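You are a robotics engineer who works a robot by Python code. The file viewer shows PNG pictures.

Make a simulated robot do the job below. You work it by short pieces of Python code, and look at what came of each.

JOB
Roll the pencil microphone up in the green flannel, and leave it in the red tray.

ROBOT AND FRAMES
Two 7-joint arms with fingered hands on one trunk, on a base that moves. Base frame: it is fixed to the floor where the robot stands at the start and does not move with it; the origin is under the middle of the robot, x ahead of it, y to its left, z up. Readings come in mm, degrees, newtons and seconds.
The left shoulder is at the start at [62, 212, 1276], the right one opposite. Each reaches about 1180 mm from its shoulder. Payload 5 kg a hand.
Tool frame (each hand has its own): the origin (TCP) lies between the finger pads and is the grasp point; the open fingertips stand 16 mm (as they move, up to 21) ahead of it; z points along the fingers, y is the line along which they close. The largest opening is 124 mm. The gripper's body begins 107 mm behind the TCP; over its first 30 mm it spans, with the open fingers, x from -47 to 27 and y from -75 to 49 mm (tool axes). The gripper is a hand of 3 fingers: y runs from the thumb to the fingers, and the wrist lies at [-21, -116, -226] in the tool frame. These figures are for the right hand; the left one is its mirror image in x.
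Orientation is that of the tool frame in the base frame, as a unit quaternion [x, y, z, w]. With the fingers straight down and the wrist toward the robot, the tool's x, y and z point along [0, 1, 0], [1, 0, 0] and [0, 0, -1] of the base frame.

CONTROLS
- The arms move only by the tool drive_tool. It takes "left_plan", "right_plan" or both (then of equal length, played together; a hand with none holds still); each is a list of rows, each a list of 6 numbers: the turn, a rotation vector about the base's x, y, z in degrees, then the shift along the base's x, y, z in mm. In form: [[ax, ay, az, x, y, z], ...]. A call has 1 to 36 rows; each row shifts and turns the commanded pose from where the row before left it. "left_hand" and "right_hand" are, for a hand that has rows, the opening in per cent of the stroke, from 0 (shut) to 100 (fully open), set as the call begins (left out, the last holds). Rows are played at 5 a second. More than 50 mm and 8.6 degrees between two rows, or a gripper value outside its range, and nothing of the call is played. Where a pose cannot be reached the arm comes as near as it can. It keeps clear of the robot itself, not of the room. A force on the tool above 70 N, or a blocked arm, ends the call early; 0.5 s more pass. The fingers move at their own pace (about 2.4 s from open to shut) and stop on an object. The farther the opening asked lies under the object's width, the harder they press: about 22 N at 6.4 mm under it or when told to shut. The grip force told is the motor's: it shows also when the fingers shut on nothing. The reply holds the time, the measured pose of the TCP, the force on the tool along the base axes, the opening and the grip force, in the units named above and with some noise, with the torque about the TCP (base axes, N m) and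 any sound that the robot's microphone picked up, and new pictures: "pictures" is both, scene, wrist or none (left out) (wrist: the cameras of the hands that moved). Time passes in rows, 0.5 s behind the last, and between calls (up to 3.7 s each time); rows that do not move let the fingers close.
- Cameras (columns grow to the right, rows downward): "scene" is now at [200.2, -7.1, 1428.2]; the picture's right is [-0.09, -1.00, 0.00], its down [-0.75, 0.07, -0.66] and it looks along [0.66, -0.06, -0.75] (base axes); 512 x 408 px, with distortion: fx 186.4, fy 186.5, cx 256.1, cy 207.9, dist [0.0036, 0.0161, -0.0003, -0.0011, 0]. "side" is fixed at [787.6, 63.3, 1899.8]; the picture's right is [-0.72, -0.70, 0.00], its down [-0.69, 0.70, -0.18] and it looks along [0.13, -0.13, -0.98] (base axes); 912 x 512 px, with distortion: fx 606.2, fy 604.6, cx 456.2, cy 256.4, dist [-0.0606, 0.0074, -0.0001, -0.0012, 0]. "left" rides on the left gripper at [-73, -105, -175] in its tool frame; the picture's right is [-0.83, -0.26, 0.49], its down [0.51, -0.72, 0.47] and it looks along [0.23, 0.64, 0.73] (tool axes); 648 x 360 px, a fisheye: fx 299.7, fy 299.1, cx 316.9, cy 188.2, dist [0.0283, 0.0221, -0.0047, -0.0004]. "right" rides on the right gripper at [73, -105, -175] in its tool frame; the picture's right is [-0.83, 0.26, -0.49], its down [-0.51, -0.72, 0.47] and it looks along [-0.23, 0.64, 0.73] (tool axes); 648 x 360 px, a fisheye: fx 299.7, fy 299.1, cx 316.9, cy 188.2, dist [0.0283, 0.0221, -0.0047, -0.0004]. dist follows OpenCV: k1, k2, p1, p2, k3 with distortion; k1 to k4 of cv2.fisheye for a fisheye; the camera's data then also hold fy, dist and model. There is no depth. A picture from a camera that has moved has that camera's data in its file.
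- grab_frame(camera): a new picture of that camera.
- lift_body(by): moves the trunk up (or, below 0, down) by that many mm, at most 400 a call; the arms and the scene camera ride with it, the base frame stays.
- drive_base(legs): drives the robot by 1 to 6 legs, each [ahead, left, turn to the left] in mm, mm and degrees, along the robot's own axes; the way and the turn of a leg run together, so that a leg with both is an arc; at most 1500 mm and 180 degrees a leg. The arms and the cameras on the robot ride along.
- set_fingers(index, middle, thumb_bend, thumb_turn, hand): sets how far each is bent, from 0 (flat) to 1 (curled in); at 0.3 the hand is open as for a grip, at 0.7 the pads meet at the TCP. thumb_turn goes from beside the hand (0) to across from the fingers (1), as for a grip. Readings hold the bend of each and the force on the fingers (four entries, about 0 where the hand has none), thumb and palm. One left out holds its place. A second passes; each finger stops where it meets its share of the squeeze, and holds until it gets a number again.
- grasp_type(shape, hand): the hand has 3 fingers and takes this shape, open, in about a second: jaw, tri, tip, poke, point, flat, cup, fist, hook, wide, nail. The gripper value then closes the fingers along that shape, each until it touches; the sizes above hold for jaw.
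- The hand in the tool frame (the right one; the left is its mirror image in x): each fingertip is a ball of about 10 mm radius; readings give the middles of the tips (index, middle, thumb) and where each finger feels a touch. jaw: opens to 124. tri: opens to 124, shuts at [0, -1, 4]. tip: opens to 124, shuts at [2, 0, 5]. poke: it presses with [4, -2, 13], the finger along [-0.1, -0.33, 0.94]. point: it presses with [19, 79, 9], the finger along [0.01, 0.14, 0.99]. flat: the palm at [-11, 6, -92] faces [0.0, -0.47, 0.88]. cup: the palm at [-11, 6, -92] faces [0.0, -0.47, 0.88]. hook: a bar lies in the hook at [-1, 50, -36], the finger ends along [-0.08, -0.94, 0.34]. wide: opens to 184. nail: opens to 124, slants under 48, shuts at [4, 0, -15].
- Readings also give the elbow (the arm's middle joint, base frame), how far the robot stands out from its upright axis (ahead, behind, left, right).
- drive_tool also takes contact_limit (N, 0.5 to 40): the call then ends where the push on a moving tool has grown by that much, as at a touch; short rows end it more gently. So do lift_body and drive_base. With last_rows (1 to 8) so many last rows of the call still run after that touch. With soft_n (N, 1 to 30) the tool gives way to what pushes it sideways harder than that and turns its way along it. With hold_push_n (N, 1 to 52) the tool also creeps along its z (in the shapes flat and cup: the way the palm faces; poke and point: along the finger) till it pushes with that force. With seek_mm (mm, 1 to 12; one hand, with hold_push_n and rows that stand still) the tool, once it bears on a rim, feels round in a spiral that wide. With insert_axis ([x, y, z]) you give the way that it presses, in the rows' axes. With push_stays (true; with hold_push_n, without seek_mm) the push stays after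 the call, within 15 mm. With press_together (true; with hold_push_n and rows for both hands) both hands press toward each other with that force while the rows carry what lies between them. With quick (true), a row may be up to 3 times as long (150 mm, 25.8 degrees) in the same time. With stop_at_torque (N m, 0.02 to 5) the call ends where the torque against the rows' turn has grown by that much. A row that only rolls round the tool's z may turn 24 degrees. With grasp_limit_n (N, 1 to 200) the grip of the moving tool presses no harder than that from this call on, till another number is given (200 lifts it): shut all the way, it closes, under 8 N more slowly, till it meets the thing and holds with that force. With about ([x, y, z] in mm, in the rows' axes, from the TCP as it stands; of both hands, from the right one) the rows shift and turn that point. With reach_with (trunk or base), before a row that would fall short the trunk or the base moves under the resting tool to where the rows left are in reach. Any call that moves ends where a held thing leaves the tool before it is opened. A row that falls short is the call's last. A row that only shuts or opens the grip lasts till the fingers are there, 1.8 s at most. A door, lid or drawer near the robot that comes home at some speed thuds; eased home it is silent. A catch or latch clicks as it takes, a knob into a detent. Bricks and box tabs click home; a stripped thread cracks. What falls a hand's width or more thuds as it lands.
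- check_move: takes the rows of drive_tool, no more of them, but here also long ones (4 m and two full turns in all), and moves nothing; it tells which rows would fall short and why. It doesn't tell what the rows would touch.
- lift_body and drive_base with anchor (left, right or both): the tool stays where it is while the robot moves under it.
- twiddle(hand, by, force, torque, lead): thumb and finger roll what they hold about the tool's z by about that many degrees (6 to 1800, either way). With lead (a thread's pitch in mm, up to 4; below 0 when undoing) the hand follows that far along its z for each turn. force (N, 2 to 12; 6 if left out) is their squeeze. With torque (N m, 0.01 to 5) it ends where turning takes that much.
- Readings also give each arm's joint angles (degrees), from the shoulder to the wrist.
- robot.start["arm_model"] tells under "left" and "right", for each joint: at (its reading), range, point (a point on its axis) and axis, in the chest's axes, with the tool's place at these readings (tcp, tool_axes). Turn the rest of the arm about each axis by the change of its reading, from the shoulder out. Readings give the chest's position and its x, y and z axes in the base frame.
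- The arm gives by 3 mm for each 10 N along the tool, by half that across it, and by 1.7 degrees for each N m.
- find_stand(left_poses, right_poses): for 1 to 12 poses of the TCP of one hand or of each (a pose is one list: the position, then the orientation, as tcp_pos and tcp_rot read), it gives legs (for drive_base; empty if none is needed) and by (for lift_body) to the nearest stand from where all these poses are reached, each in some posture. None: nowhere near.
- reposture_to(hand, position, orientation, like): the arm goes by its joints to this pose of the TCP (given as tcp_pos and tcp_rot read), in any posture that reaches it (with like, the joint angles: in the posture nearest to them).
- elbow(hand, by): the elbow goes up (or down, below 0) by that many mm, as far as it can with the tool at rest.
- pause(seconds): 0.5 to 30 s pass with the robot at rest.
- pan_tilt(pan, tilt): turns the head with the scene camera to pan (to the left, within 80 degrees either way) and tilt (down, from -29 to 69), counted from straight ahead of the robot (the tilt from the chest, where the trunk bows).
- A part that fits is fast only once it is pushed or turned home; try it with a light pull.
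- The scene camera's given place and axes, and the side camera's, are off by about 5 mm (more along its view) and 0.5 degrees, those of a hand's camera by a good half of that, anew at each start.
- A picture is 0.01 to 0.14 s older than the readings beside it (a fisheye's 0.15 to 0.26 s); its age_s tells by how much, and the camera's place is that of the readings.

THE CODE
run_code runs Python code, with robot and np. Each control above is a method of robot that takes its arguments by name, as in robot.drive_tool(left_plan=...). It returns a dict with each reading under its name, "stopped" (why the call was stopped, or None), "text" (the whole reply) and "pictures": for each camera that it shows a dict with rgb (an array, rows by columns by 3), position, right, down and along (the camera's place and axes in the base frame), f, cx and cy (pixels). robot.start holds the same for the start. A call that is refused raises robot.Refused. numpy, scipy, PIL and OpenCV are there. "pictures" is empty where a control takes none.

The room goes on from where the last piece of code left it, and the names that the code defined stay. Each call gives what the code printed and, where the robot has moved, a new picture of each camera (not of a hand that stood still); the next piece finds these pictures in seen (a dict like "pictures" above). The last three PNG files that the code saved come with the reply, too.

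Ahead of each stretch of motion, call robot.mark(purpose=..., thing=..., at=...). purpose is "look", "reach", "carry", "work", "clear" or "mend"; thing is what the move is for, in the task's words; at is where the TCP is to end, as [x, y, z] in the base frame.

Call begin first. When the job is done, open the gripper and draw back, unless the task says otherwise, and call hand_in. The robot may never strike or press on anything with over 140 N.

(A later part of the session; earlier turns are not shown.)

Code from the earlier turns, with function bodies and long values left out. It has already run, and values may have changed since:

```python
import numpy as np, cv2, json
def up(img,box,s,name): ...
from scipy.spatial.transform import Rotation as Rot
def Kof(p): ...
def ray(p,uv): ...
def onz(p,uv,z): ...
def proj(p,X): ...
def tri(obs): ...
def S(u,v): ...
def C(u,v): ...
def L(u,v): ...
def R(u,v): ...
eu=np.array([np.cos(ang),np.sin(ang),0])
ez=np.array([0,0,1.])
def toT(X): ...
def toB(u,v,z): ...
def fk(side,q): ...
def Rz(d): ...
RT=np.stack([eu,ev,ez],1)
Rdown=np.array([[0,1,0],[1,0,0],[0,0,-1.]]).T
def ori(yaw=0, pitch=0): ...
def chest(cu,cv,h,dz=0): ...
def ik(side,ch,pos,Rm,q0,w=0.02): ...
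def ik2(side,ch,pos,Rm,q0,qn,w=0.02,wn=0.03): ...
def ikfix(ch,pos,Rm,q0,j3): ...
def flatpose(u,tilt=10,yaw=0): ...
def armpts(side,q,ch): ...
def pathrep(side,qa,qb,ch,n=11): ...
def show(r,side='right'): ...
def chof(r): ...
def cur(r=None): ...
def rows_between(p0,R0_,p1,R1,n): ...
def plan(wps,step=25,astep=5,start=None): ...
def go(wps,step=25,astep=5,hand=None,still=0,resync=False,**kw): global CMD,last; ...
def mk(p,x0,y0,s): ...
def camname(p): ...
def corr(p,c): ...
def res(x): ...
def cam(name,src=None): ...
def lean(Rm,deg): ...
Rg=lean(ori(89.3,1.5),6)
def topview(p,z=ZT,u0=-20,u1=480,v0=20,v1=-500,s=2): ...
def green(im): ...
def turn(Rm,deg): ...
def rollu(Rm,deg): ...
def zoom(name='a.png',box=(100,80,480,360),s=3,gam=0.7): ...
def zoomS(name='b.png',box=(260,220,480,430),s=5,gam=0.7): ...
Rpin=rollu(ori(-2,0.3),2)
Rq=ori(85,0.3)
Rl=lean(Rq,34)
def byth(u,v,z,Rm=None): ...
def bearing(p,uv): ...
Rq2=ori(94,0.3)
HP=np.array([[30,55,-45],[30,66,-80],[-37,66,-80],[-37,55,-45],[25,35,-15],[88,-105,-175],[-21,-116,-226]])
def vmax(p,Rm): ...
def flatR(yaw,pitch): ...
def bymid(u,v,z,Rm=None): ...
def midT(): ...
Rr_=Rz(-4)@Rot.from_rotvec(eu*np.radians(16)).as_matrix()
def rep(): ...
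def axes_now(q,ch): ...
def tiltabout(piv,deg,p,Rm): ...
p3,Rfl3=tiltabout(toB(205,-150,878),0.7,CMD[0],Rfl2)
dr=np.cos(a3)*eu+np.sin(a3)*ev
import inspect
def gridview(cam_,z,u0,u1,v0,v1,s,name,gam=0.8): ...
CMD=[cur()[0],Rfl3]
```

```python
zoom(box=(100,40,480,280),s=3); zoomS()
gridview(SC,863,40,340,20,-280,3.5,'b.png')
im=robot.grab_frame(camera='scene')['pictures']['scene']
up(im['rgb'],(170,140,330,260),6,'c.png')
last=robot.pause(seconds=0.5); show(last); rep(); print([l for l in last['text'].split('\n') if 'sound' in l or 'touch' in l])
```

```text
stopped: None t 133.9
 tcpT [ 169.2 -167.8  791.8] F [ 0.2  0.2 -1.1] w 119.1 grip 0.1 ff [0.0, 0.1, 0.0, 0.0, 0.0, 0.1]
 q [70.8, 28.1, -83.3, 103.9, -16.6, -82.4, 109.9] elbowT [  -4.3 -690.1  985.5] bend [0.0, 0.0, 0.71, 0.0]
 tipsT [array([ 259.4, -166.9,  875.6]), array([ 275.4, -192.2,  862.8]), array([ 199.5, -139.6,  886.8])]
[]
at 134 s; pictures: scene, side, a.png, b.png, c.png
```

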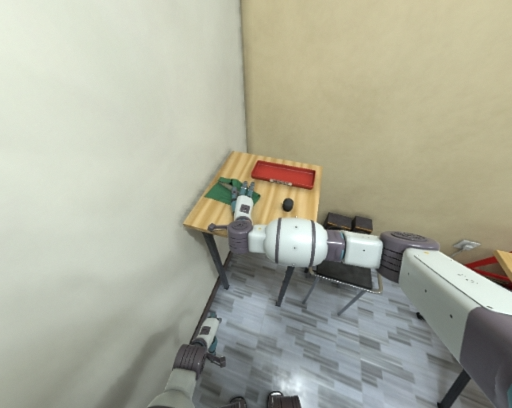

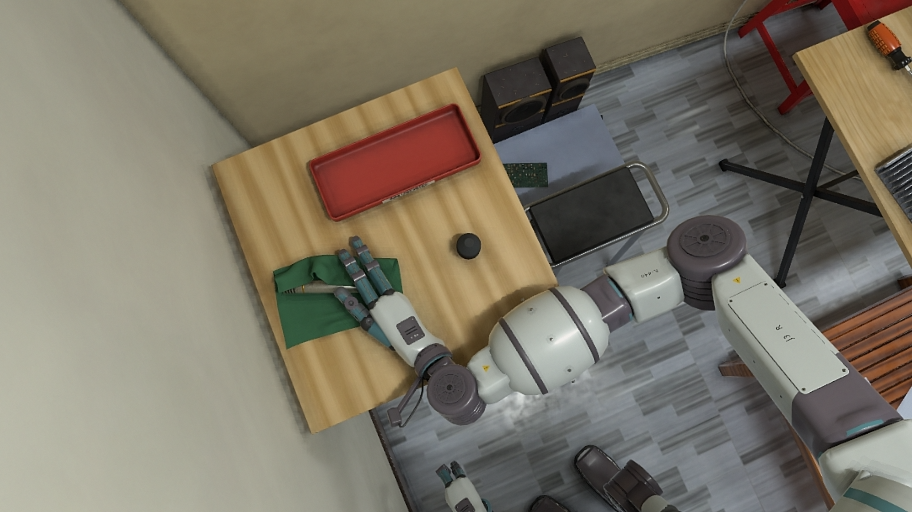

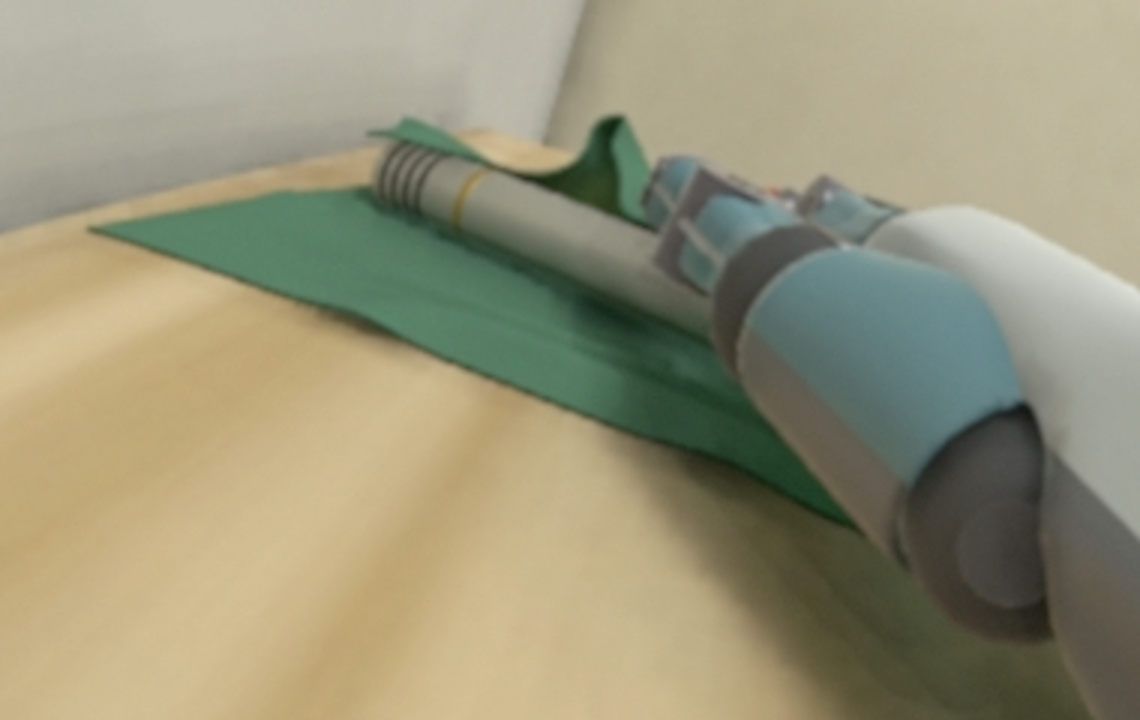

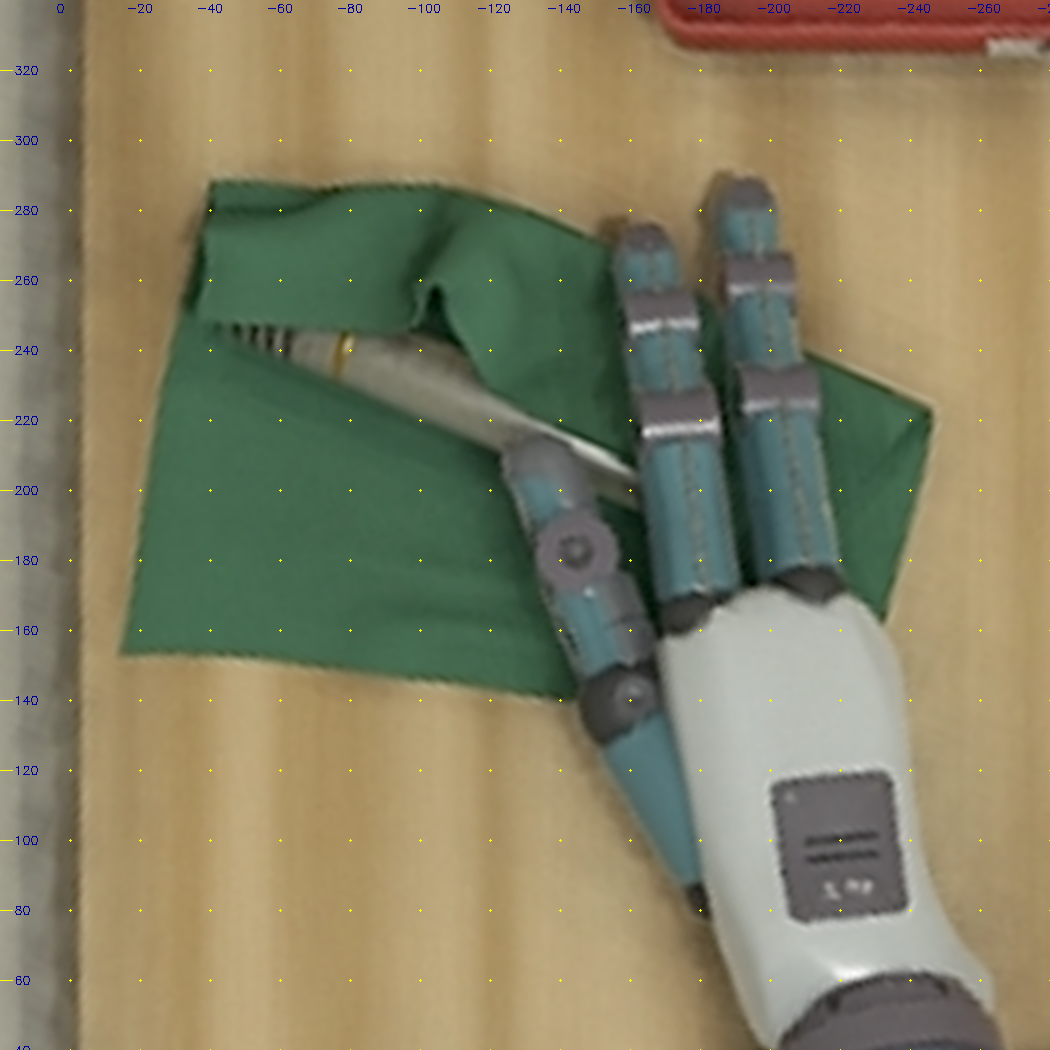

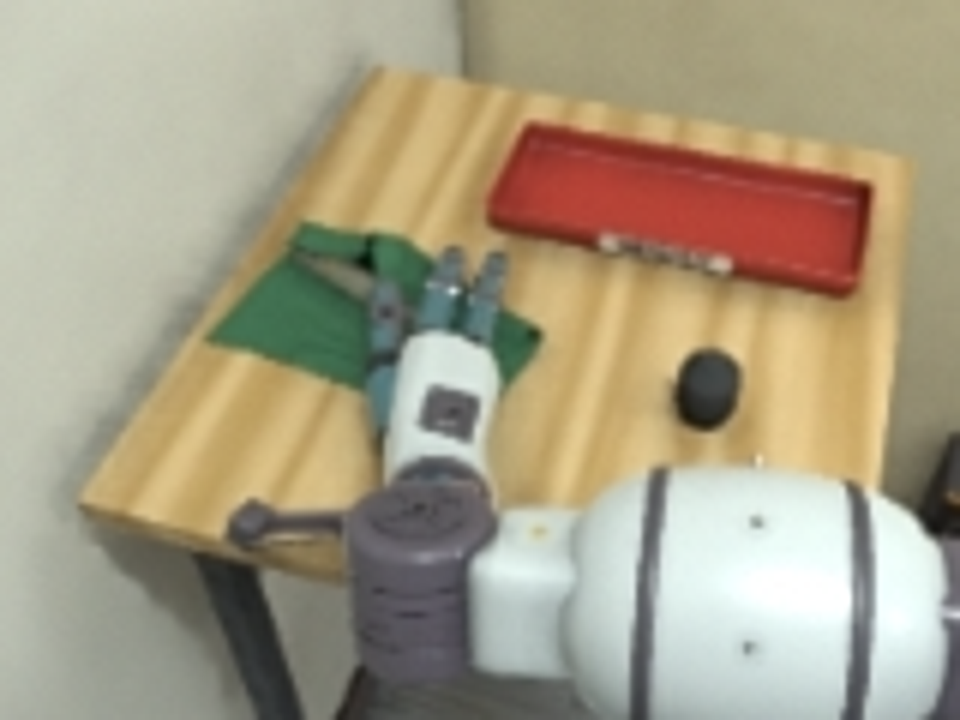

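```python
CMD=[cur()[0],Rfl3]
p=CMD[0]
R1=Rot.from_rotvec(0.5*Rot.from_matrix(ori(-20,0)@Rfl3.T).as_rotvec()).as_matrix()@Rfl3
tgt=toB(75,-150,925)
wps=[(p+ez*25,Rfl3,2),(p+ez*55-eu*10,Rfl3,1),(tgt,R1,5)]
rows,_=plan(wps); print(robot.check_move(right_plan=rows)['text'])
robot.mark(purpose='mend',thing='pencil microphone: lift the hand clear to see how it lies',at=[float(x) for x in tgt])
go(wps)
zoom(box=(100,40,480,320),s=3); zoomS()
gridview(SC,858,80,340,20,-280,4,'b.png')
im=robot.grab_frame(camera='scene')['pictures']['scene']
up(im['rgb'],(170,140,330,260),6,'c.png')
```

```text
every row is in reach
right fingertips at the last pose, as now bent (base frame): [[993.0, 95.0, 982.0], [989.0, 63.0, 970.0], [963.0, 149.0, 1004.0]]
stopped: None t 136.0
 tcpT [  73.3 -150.9  924.9] F [-0.1  0.8 -0.5] w 119.1 grip 0.0 ff [0.0, 0.1, 0.0, 0.1, 0.0, 0.1]
 q [75.6, 17.8, -72.4, 114.7, 3.9, -114.6, 100.1] elbowT [  11.7 -599.4  999.6] bend [0.0, 0.0, 0.71, 0.0]
 tipsT [array([ 181.6, -160.4,  982.6]), array([ 189.2, -189.3,  969.6]), array([ 132.4, -121.2, 1004.7])]
["right joints allow a turn about the tool's z of: [0.0, -300.0]"]
at 136 s; pictures: scene, right, side, a.png, b.png, c.png
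```

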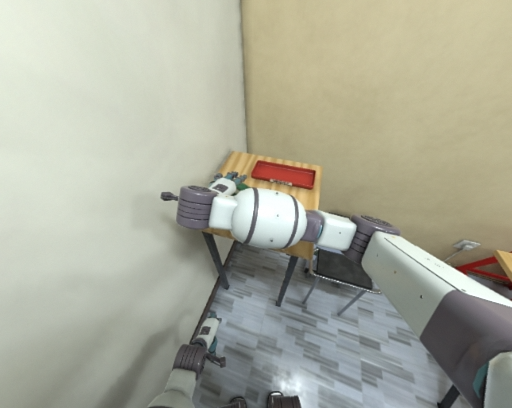

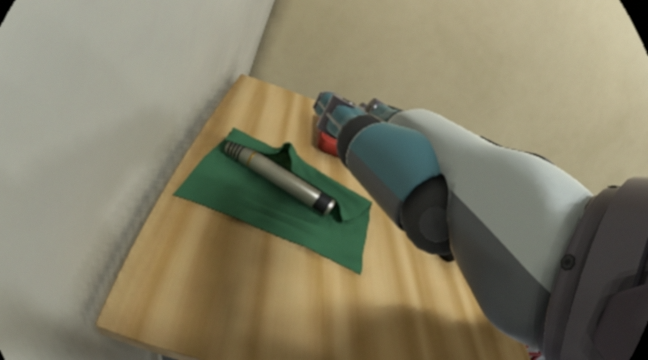

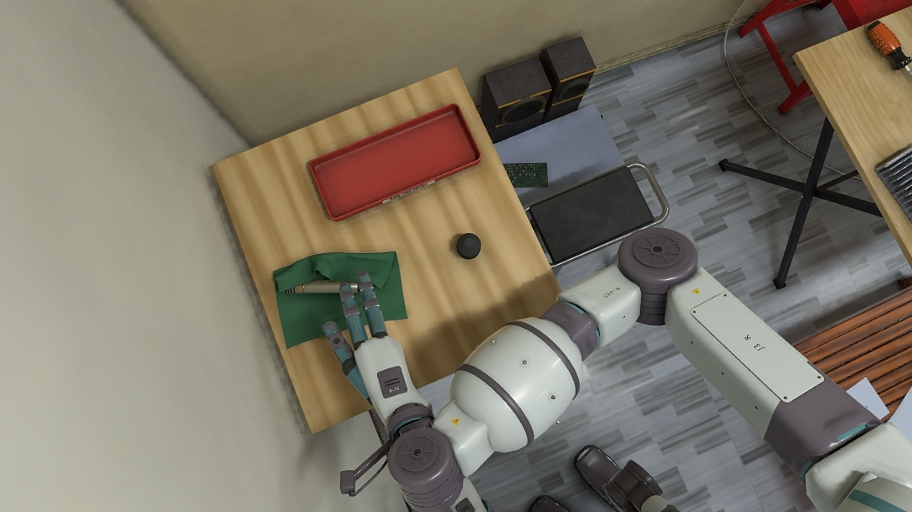

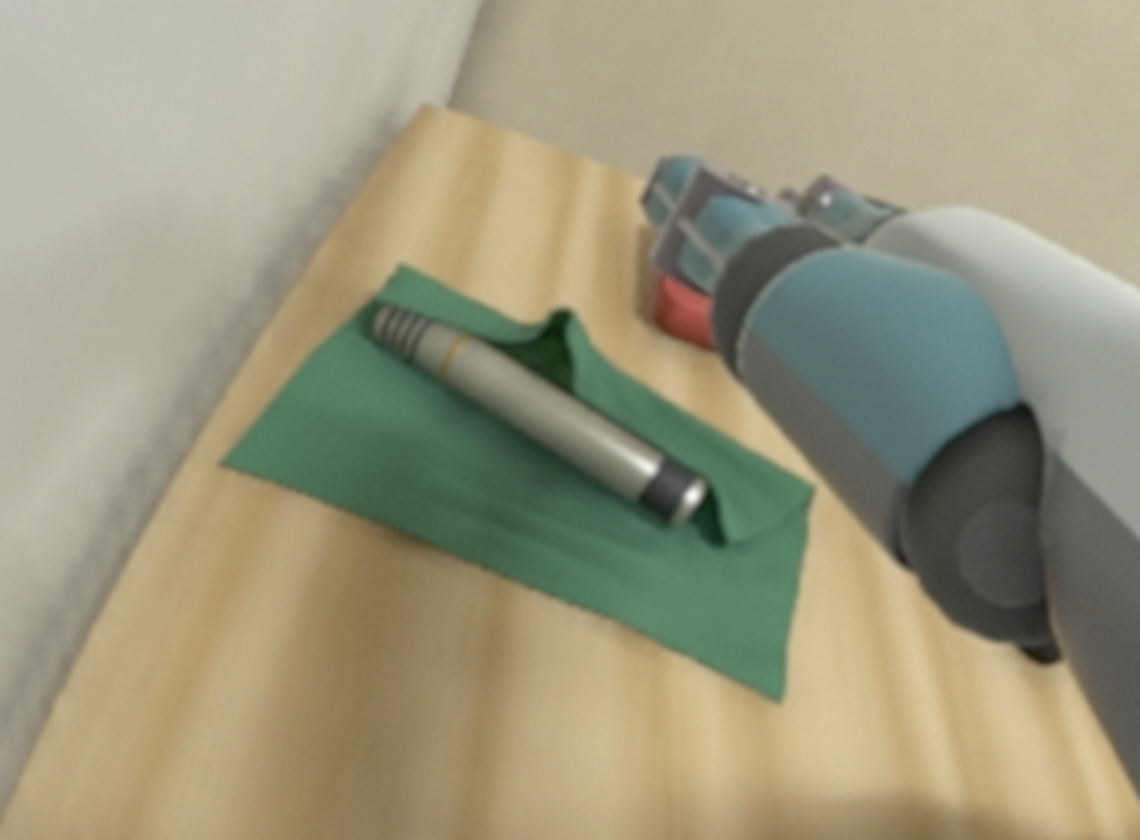

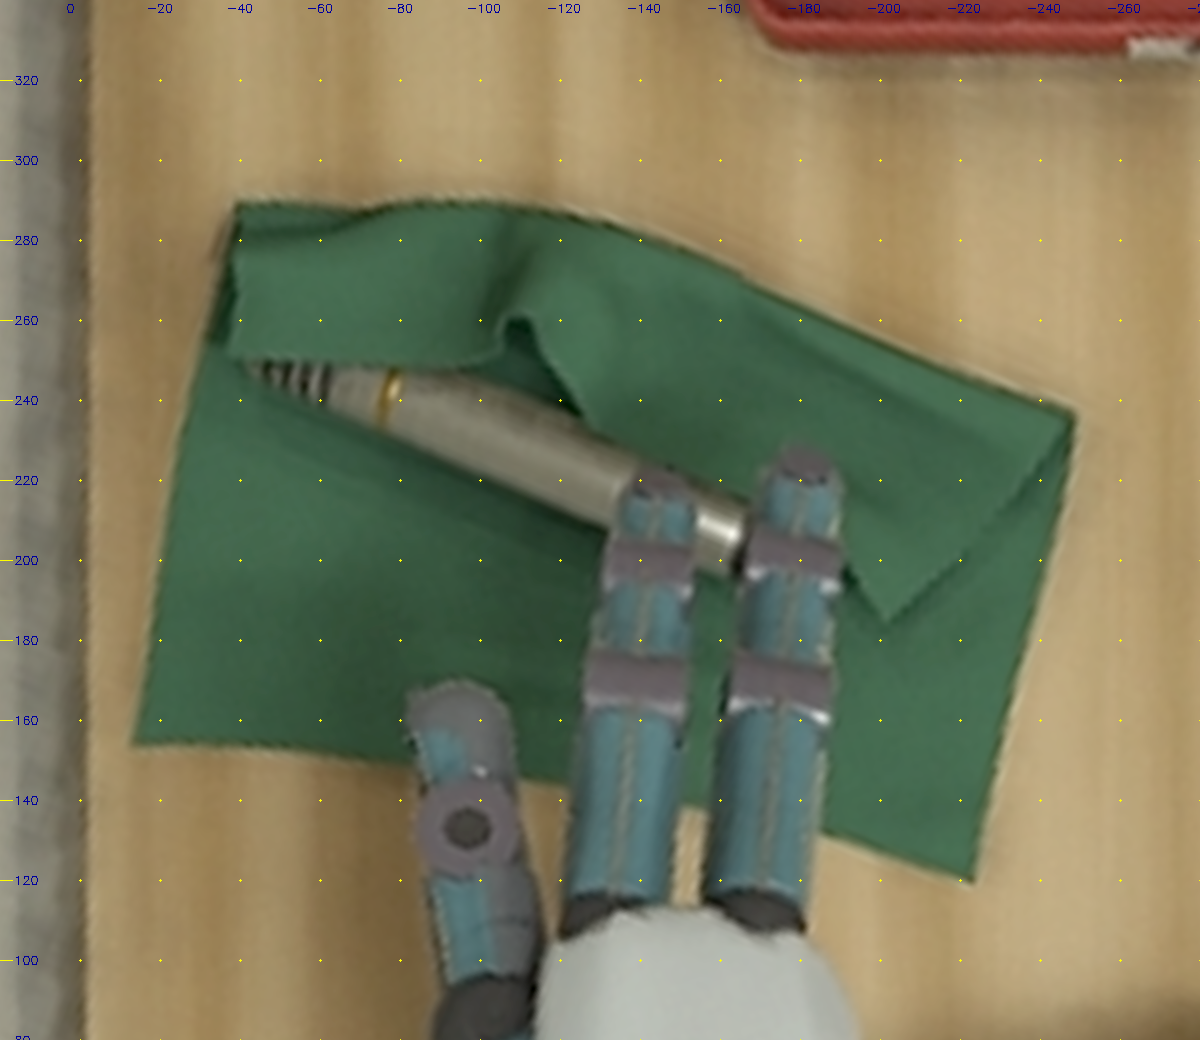

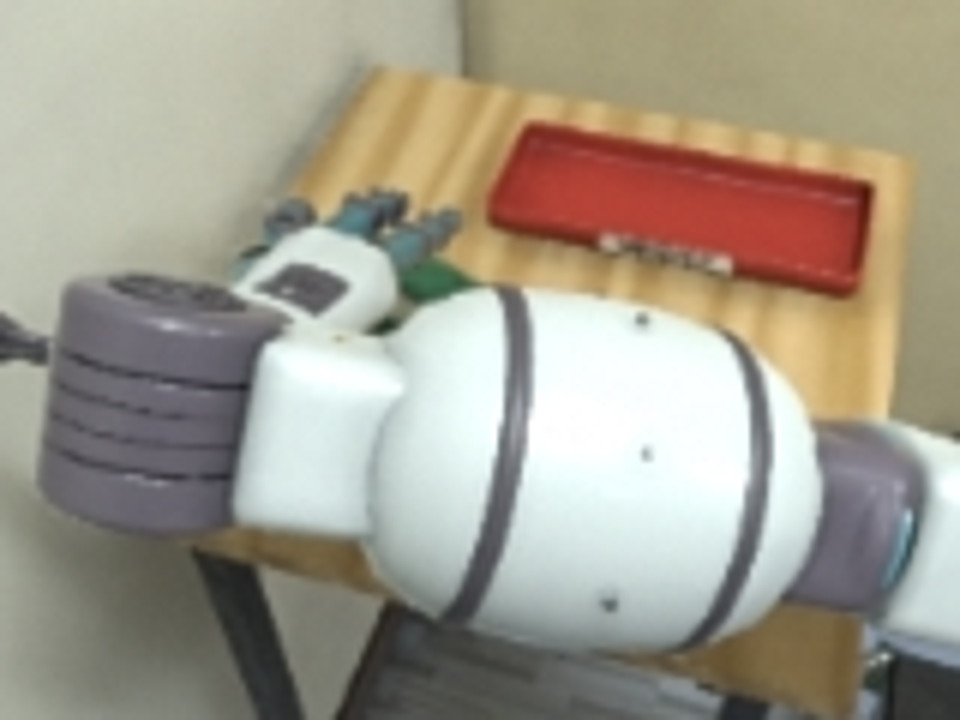

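```python
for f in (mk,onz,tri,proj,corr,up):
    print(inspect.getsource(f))
print('cam right at',toT(np.array(RC['position'])), 'side',toT(np.array(SC['position'])))
zoom(box=(200,110,390,250),s=6,gam=0.6); zoomS(box=(265,235,415,335),s=8,gam=0.6)
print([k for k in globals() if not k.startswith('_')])
```

```text
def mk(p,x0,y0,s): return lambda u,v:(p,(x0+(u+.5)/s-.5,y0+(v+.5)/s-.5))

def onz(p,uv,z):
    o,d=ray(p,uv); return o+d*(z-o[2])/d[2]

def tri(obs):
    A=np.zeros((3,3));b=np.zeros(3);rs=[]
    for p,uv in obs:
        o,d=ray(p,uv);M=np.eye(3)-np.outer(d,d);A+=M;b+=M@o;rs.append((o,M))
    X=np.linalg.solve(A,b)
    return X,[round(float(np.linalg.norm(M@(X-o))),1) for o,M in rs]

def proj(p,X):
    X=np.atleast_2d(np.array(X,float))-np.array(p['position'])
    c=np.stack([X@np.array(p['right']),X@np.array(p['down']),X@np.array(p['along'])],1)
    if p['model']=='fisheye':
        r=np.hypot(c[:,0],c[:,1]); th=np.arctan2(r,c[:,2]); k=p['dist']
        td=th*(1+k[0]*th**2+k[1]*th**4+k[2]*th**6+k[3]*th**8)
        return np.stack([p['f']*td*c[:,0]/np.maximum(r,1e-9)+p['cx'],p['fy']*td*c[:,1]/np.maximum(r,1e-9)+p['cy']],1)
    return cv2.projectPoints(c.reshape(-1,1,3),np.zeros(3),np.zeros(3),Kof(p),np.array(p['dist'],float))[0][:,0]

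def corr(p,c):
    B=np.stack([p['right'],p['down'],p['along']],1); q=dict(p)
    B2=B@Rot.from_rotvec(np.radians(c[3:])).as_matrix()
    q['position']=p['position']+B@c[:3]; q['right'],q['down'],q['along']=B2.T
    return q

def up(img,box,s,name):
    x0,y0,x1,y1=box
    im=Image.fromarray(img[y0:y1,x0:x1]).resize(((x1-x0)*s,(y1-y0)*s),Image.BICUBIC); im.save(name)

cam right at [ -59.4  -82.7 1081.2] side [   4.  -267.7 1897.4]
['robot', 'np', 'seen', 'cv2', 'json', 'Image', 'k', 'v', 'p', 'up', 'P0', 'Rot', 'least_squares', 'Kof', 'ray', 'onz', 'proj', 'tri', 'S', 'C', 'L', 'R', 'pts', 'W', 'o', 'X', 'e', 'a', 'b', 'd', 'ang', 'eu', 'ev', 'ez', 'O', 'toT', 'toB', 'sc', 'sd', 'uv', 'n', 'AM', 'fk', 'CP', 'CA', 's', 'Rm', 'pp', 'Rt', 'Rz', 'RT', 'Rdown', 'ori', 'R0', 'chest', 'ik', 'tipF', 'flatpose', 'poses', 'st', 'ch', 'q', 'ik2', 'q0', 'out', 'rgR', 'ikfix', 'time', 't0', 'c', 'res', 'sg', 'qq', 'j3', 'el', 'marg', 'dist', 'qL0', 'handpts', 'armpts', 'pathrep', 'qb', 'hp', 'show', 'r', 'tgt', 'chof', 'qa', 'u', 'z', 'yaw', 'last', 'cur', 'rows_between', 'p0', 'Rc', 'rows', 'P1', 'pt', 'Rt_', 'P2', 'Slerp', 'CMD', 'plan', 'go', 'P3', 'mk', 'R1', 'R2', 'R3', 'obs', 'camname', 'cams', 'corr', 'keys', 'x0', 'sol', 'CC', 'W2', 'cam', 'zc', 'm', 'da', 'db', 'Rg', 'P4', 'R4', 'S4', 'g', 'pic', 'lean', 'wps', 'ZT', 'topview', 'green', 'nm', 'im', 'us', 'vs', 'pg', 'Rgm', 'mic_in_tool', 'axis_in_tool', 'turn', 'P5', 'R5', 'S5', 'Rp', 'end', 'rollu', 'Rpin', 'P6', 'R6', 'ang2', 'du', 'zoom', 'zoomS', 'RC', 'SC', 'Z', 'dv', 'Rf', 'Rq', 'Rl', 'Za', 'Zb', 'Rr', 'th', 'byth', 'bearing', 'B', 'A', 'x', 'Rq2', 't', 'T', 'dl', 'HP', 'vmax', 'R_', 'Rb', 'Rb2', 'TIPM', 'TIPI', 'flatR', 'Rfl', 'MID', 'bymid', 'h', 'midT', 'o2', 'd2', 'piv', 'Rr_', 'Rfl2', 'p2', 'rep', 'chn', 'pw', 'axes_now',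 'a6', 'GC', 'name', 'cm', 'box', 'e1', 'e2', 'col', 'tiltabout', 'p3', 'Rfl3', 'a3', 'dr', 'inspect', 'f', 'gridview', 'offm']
at 136 s; pictures: a.png, b.png
```

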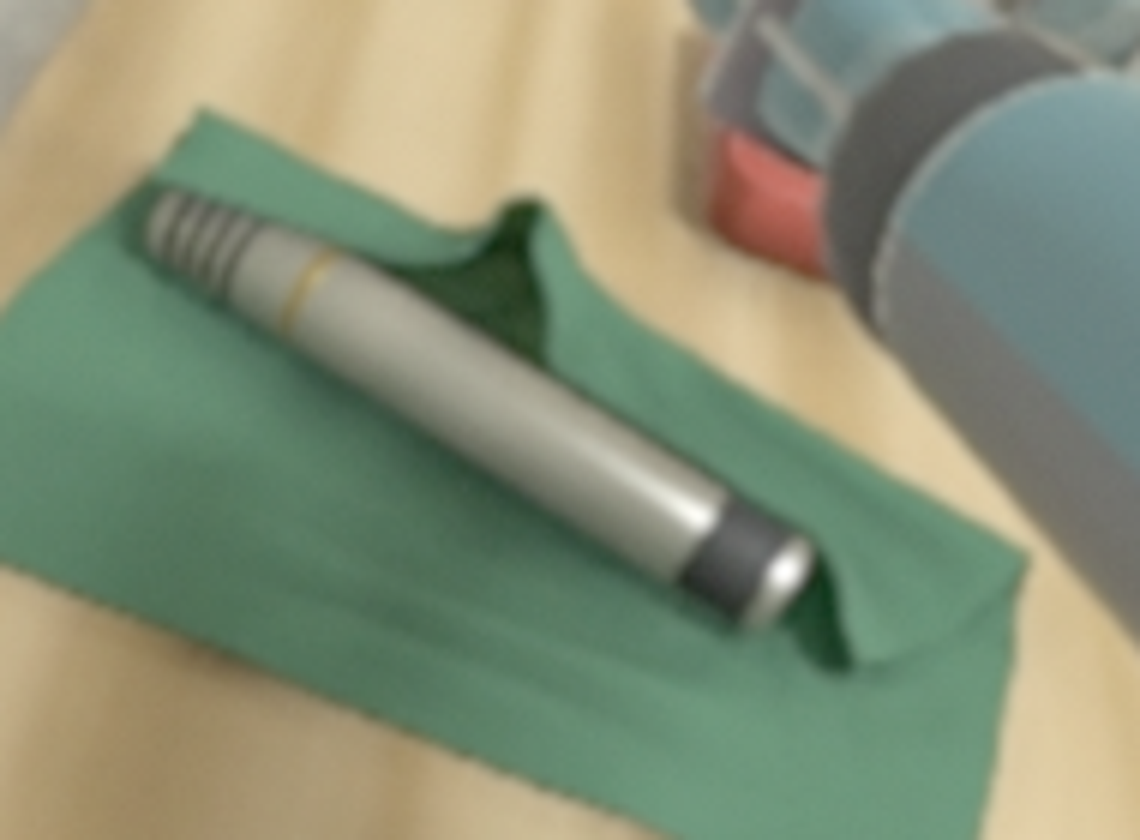

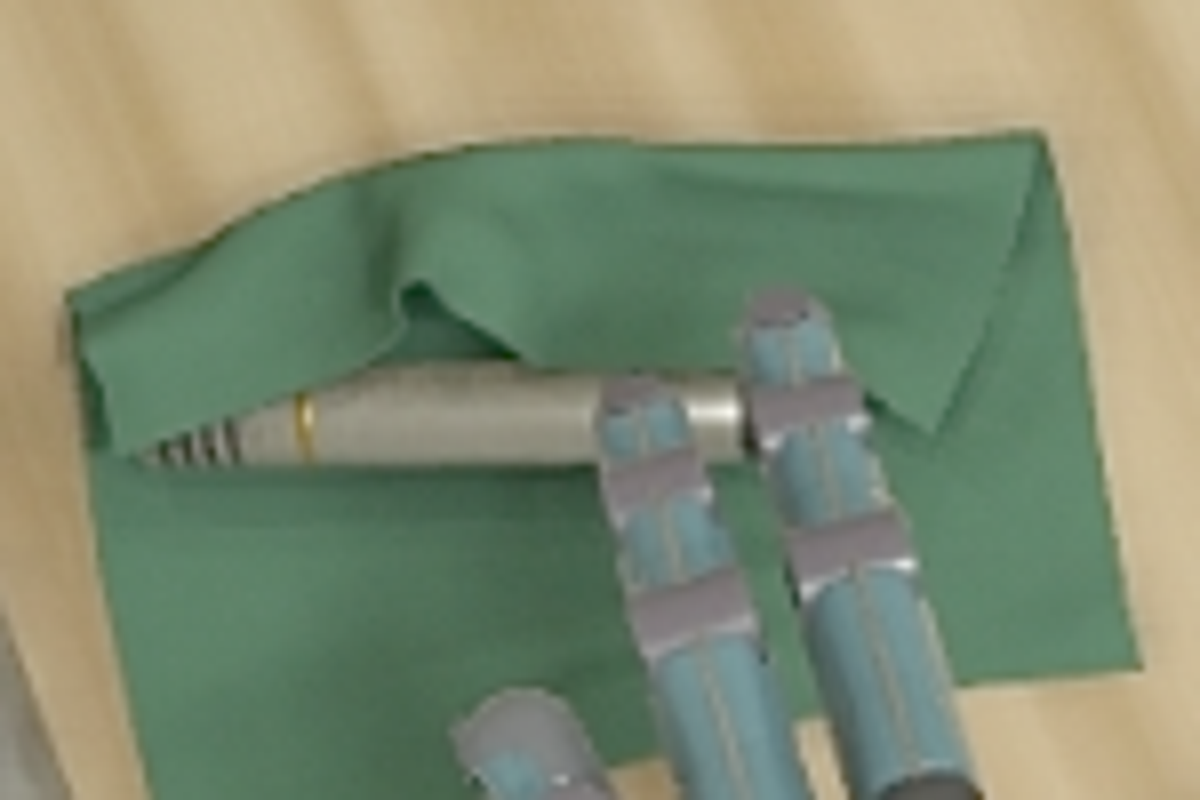

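```python
Rr=mk(RC,200,110,6); Ss=mk(SC,265,235,8)
for nm,a,b in [('pleat apex',(527,200),(415,283)),('right corner',(852,670),(935,436)),('left corner',(152,180),(110,457)),('fold R',(1028,555),(1040,133)),('gold top',(312,270),(308,415)),('fold L',(205,107),(75,300))]:
    X,e=tri([Rr(*a),Ss(*b)]); print(nm,toT(X),e)
for nm,a in [('head end',(150,215)),('gold',(307,292)),('black start',(706,540)),('tail end',(785,585))]:
    print(nm,toT(onz(*Rr(*a),863.5)))
for nm,b in [('gold',(305,415)),('mid',(520,415)),('black start',(742,415))]:
    print('side',nm,toT(onz(*Ss(*b),863.5)))
print(toT(onz(*Ss(1142,668),852)))
print(Rg@np.eye(3), Rpin, Rq, Rl, Rr_)
print(RT.T@Rpin, RT.T@Rq, RT.T@Rl, RT.T@Rq2)
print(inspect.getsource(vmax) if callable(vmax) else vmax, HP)
```

```text
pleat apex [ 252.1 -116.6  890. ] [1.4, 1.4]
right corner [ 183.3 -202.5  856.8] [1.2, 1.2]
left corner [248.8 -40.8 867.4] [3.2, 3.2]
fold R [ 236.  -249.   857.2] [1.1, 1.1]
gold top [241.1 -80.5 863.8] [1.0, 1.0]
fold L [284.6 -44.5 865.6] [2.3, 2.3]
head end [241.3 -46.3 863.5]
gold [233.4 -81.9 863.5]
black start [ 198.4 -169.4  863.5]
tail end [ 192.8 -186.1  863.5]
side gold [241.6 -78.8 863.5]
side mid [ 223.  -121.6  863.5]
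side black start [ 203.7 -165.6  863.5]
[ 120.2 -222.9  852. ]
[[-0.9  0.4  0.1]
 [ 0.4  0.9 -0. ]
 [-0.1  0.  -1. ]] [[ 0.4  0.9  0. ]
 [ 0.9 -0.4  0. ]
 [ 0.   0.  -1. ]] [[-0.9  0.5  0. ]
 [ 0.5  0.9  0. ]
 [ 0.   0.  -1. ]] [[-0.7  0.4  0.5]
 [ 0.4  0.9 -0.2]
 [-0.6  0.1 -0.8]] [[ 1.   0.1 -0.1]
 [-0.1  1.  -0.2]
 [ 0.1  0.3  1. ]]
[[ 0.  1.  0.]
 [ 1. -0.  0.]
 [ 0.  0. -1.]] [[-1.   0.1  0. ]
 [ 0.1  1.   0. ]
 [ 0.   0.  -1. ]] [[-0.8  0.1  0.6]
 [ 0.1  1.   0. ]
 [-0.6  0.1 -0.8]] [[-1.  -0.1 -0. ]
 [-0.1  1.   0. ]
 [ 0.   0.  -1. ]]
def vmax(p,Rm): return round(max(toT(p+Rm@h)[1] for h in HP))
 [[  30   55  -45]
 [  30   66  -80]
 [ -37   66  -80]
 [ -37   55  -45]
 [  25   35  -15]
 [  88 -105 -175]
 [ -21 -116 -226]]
at 136 s; pictures: none, as the robot has not moved
```

```python
import linecache
print(go.__code__.co_filename, gridview.__code__.co_filename, rollu.__code__.co_filename)
mine=[k for k in linecache.cache if k.startswith(go.__code__.co_filename[:4])]
print(mine)
```

```text
code16 code70 code27
['code0', 'code1', 'code2', 'code3', 'code4', 'code5', 'code6', 'code7', 'code8', 'code9', 'code10', 'code11', 'code12', 'code13', 'code14', 'code15', 'code16', 'code17', 'code18', 'code19', 'code20', 'code21', 'code22', 'code23', 'code24', 'code25', 'code26', 'code27', 'code28', 'code29', 'code30', 'code31', 'code32', 'code33', 'code34', 'code35', 'code36', 'code37', 'code38', 'code39', 'code40', 'code41', 'code42', 'code43', 'code44', 'code45', 'code46', 'code47', 'code48', 'code49', 'code50', 'code51', 'code52', 'code53', 'code54', 'code55', 'code56', 'code57', 'code58', 'code59', 'code60', 'code61', 'code62', 'code63', 'code64', 'code65', 'code66', 'code67', 'code68', 'code69', 'code70', 'code71', 'code72', 'code73', 'code74', 'code75', 'code76', 'code77',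 'code78', 'code79']
at 136 s; pictures: none, as the robot has not moved
```

```python
def Rk(yaw,roll=0,pitch=0):
    return RT@Rz(yaw)@Rot.from_euler('x',roll,degrees=True).as_matrix()@Rot.from_euler('y',-pitch,degrees=True).as_matrix()@Rdown
robot.mark(purpose='mend',thing='pencil microphone: grip it to lay it square under the flap',at=[float(x) for x in toB(223,-108,868)])
last=robot.grasp_type(shape='tip',hand='right'); show(last); print(last['right_fingertips'])
for roll,pitch in [(0,0),(10,0),(15,0),(15,8),(20,8),(20,15)]:
    Rg=Rk(-22.5,roll,pitch)
    wps=[(toB(160,-115,925),Rg,6),(toB(205,-101,892),Rg,3),(toB(223,-108,868),Rg,3),(toB(255,-135,870),Rk(-10,roll,pitch),4)]
    rows,_=plan(wps); print(roll,pitch,robot.check_move(right_plan=rows)['text'][:200],[vmax(w[0],w[1]) for w in wps])
zoom(box=(100,40,480,360),s=3)
```

```text
stopped: None t 136.9
 tcpT [  73.2 -150.8  924.6] F [-0.9  0.3 -0.4] w 119.5 grip 0.0 ff [0.0, 0.0, 0.2, 0.1, 0.0, 0.0]
 q [75.6, 17.8, -72.4, 114.7, 3.9, -114.6, 100.1] elbowT [   9.4 -597.6  999.4] bend [0.29, 0.92, 0.32, 0.9]
 tipsT [array([ 144.7, -161.7,  938.2]), array([  55.1, -170.6,  974. ]), array([  15.4, -127.7,  908.1])]
[[1.2, 73.5, 2.9], [-13.2, -3.2, -54.5], [12.1, -63.1, 4.9]]
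0 0 every row is in reach
right fingertips at the last pose, as now bent (base frame): [[1131.0, 52.0, 867.0], [1059.0, 81.0, 924.0], [1021.0, 133.0, 865.0]] [6, 20, 13, -30]
10 0 every row is in reach
right fingertips at the last pose, as now bent (base frame): [[1131.0, 52.0, 867.0], [1054.0, 73.0, 921.0], [1022.0, 134.0, 867.0]] [-23, -9, -16, -61]
15 0 every row is in reach
right fingertips at the last pose, as now bent (base frame): [[1131.0, 53.0, 867.0], [1052.0, 69.0, 918.0], [1022.0, 134.0, 868.0]] [-38, -24, -31, -78]
15 8 every row is in reach
right fingertips at the last pose, as now bent (base frame): [[1130.0, 50.0, 877.0], [1046.0, 73.0, 917.0], [1024.0, 135.0, 859.0]] [-25, -11, -18, -69]
20 8 every row is in reach
right fingertips at the last pose, as now bent (base frame): [[1129.0, 50.0, 877.0], [1044.0, 70.0, 915.0], [1025.0, 136.0, 860.0]] [-40, -26, -33, -85]
20 15 every row is in reach
right fingertips at the last pose, as now bent (base frame): [[1127.0, 48.0, 885.0], [1038.0, 74.0, 913.0], [1028.0, 137.0, 853.0]] [-27, -13, -20, -76]
at 137 s; pictures: scene, side, a.png
```

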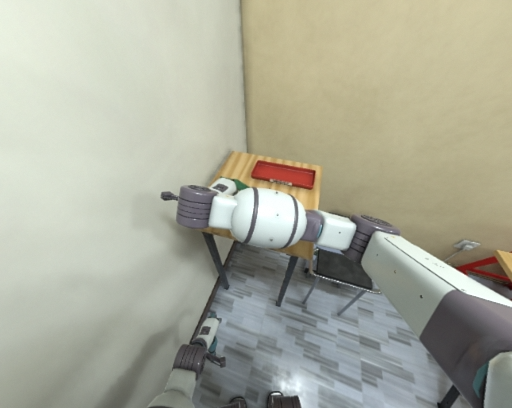

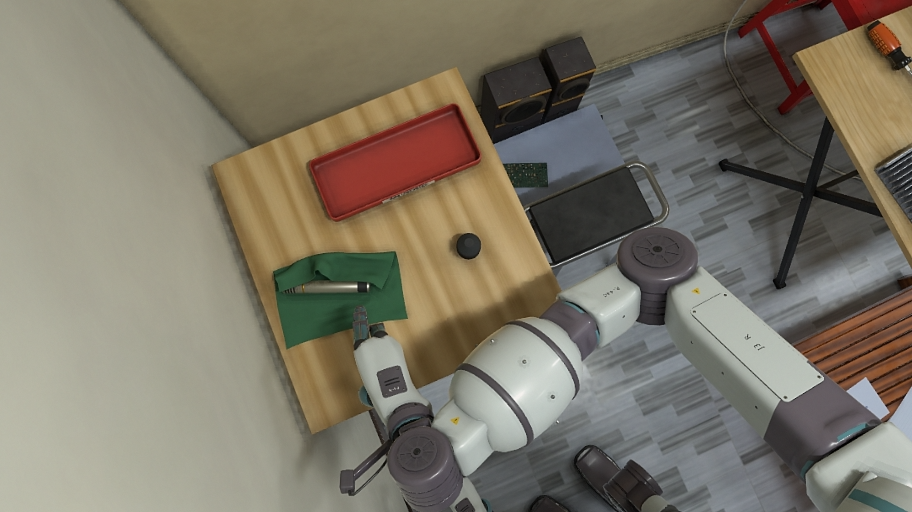

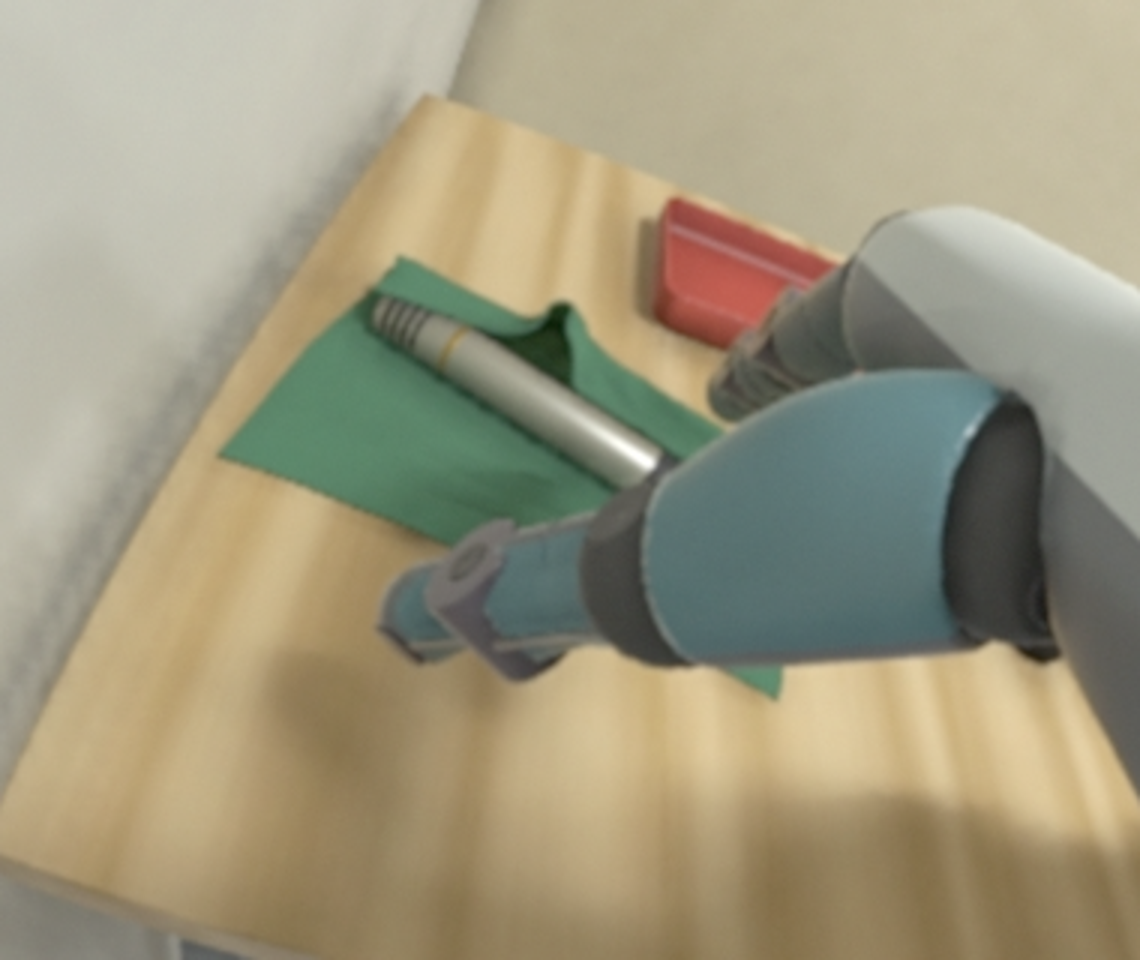

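```python
zoomS(); gridview(SC,860,100,320,0,-270,4,'c.png')
CMD=list(cur())
Rg=Rk(-22.5,13,0)
nrm=Rg[:,1]*np.array([1,1,0]); nrm/=np.linalg.norm(nrm)
G=toB(223.5,-108,868)
wps=[(toB(150,-118,930),Rk(-17,13,5),4),(G-nrm*18+ez*45,Rg,3),(G-nrm*18+ez*30,Rg,2)]
rows,_=plan(wps); c=robot.check_move(right_plan=rows)['text']; print(c,[vmax(w[0],w[1]) for w in wps])
if c.startswith('every'):
    go(wps,hand=25,still=1); print(last['right_fingertips'])
    zoom(box=(160,120,460,360),s=4,gam=0.6); zoomS(box=(240,200,460,380))
```

```text
every row is in reach
right fingertips at the last pose, as now bent (base frame): [[1092.0, 89.0, 895.0], [1019.0, 124.0, 948.0], [1003.0, 193.0, 895.0]] [-36, -18, -18]
stopped: None t 139.4
 tcpT [ 207.9 -100.3  898.2] F [ 0.3  0.  -0.4] w 30.6 grip 0.0 ff [0.0, 0.0, 0.0, 0.0, 0.0, 0.1]
 q [77.1, 11.8, -61.1, 90.0, 12.2, -103.8, 101.7] elbowT [  12.1 -547.3 1004.9] bend [0.59, 0.93, 0.6, 1.0]
 tipsT [array([ 231.6, -108. ,  893.7]), array([ 194.7, -122.5,  950.4]), array([183.9, -89.8, 895.9])]
["right joints allow a turn about the tool's z of: [20.0, -260.0]"]
[[1.0, 24.8, 4.9], [-13.2, -3.5, -56.6], [-0.2, -26.2, 2.3]]
at 139 s; pictures: scene, right, side, c.png, a.png, b.png
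```

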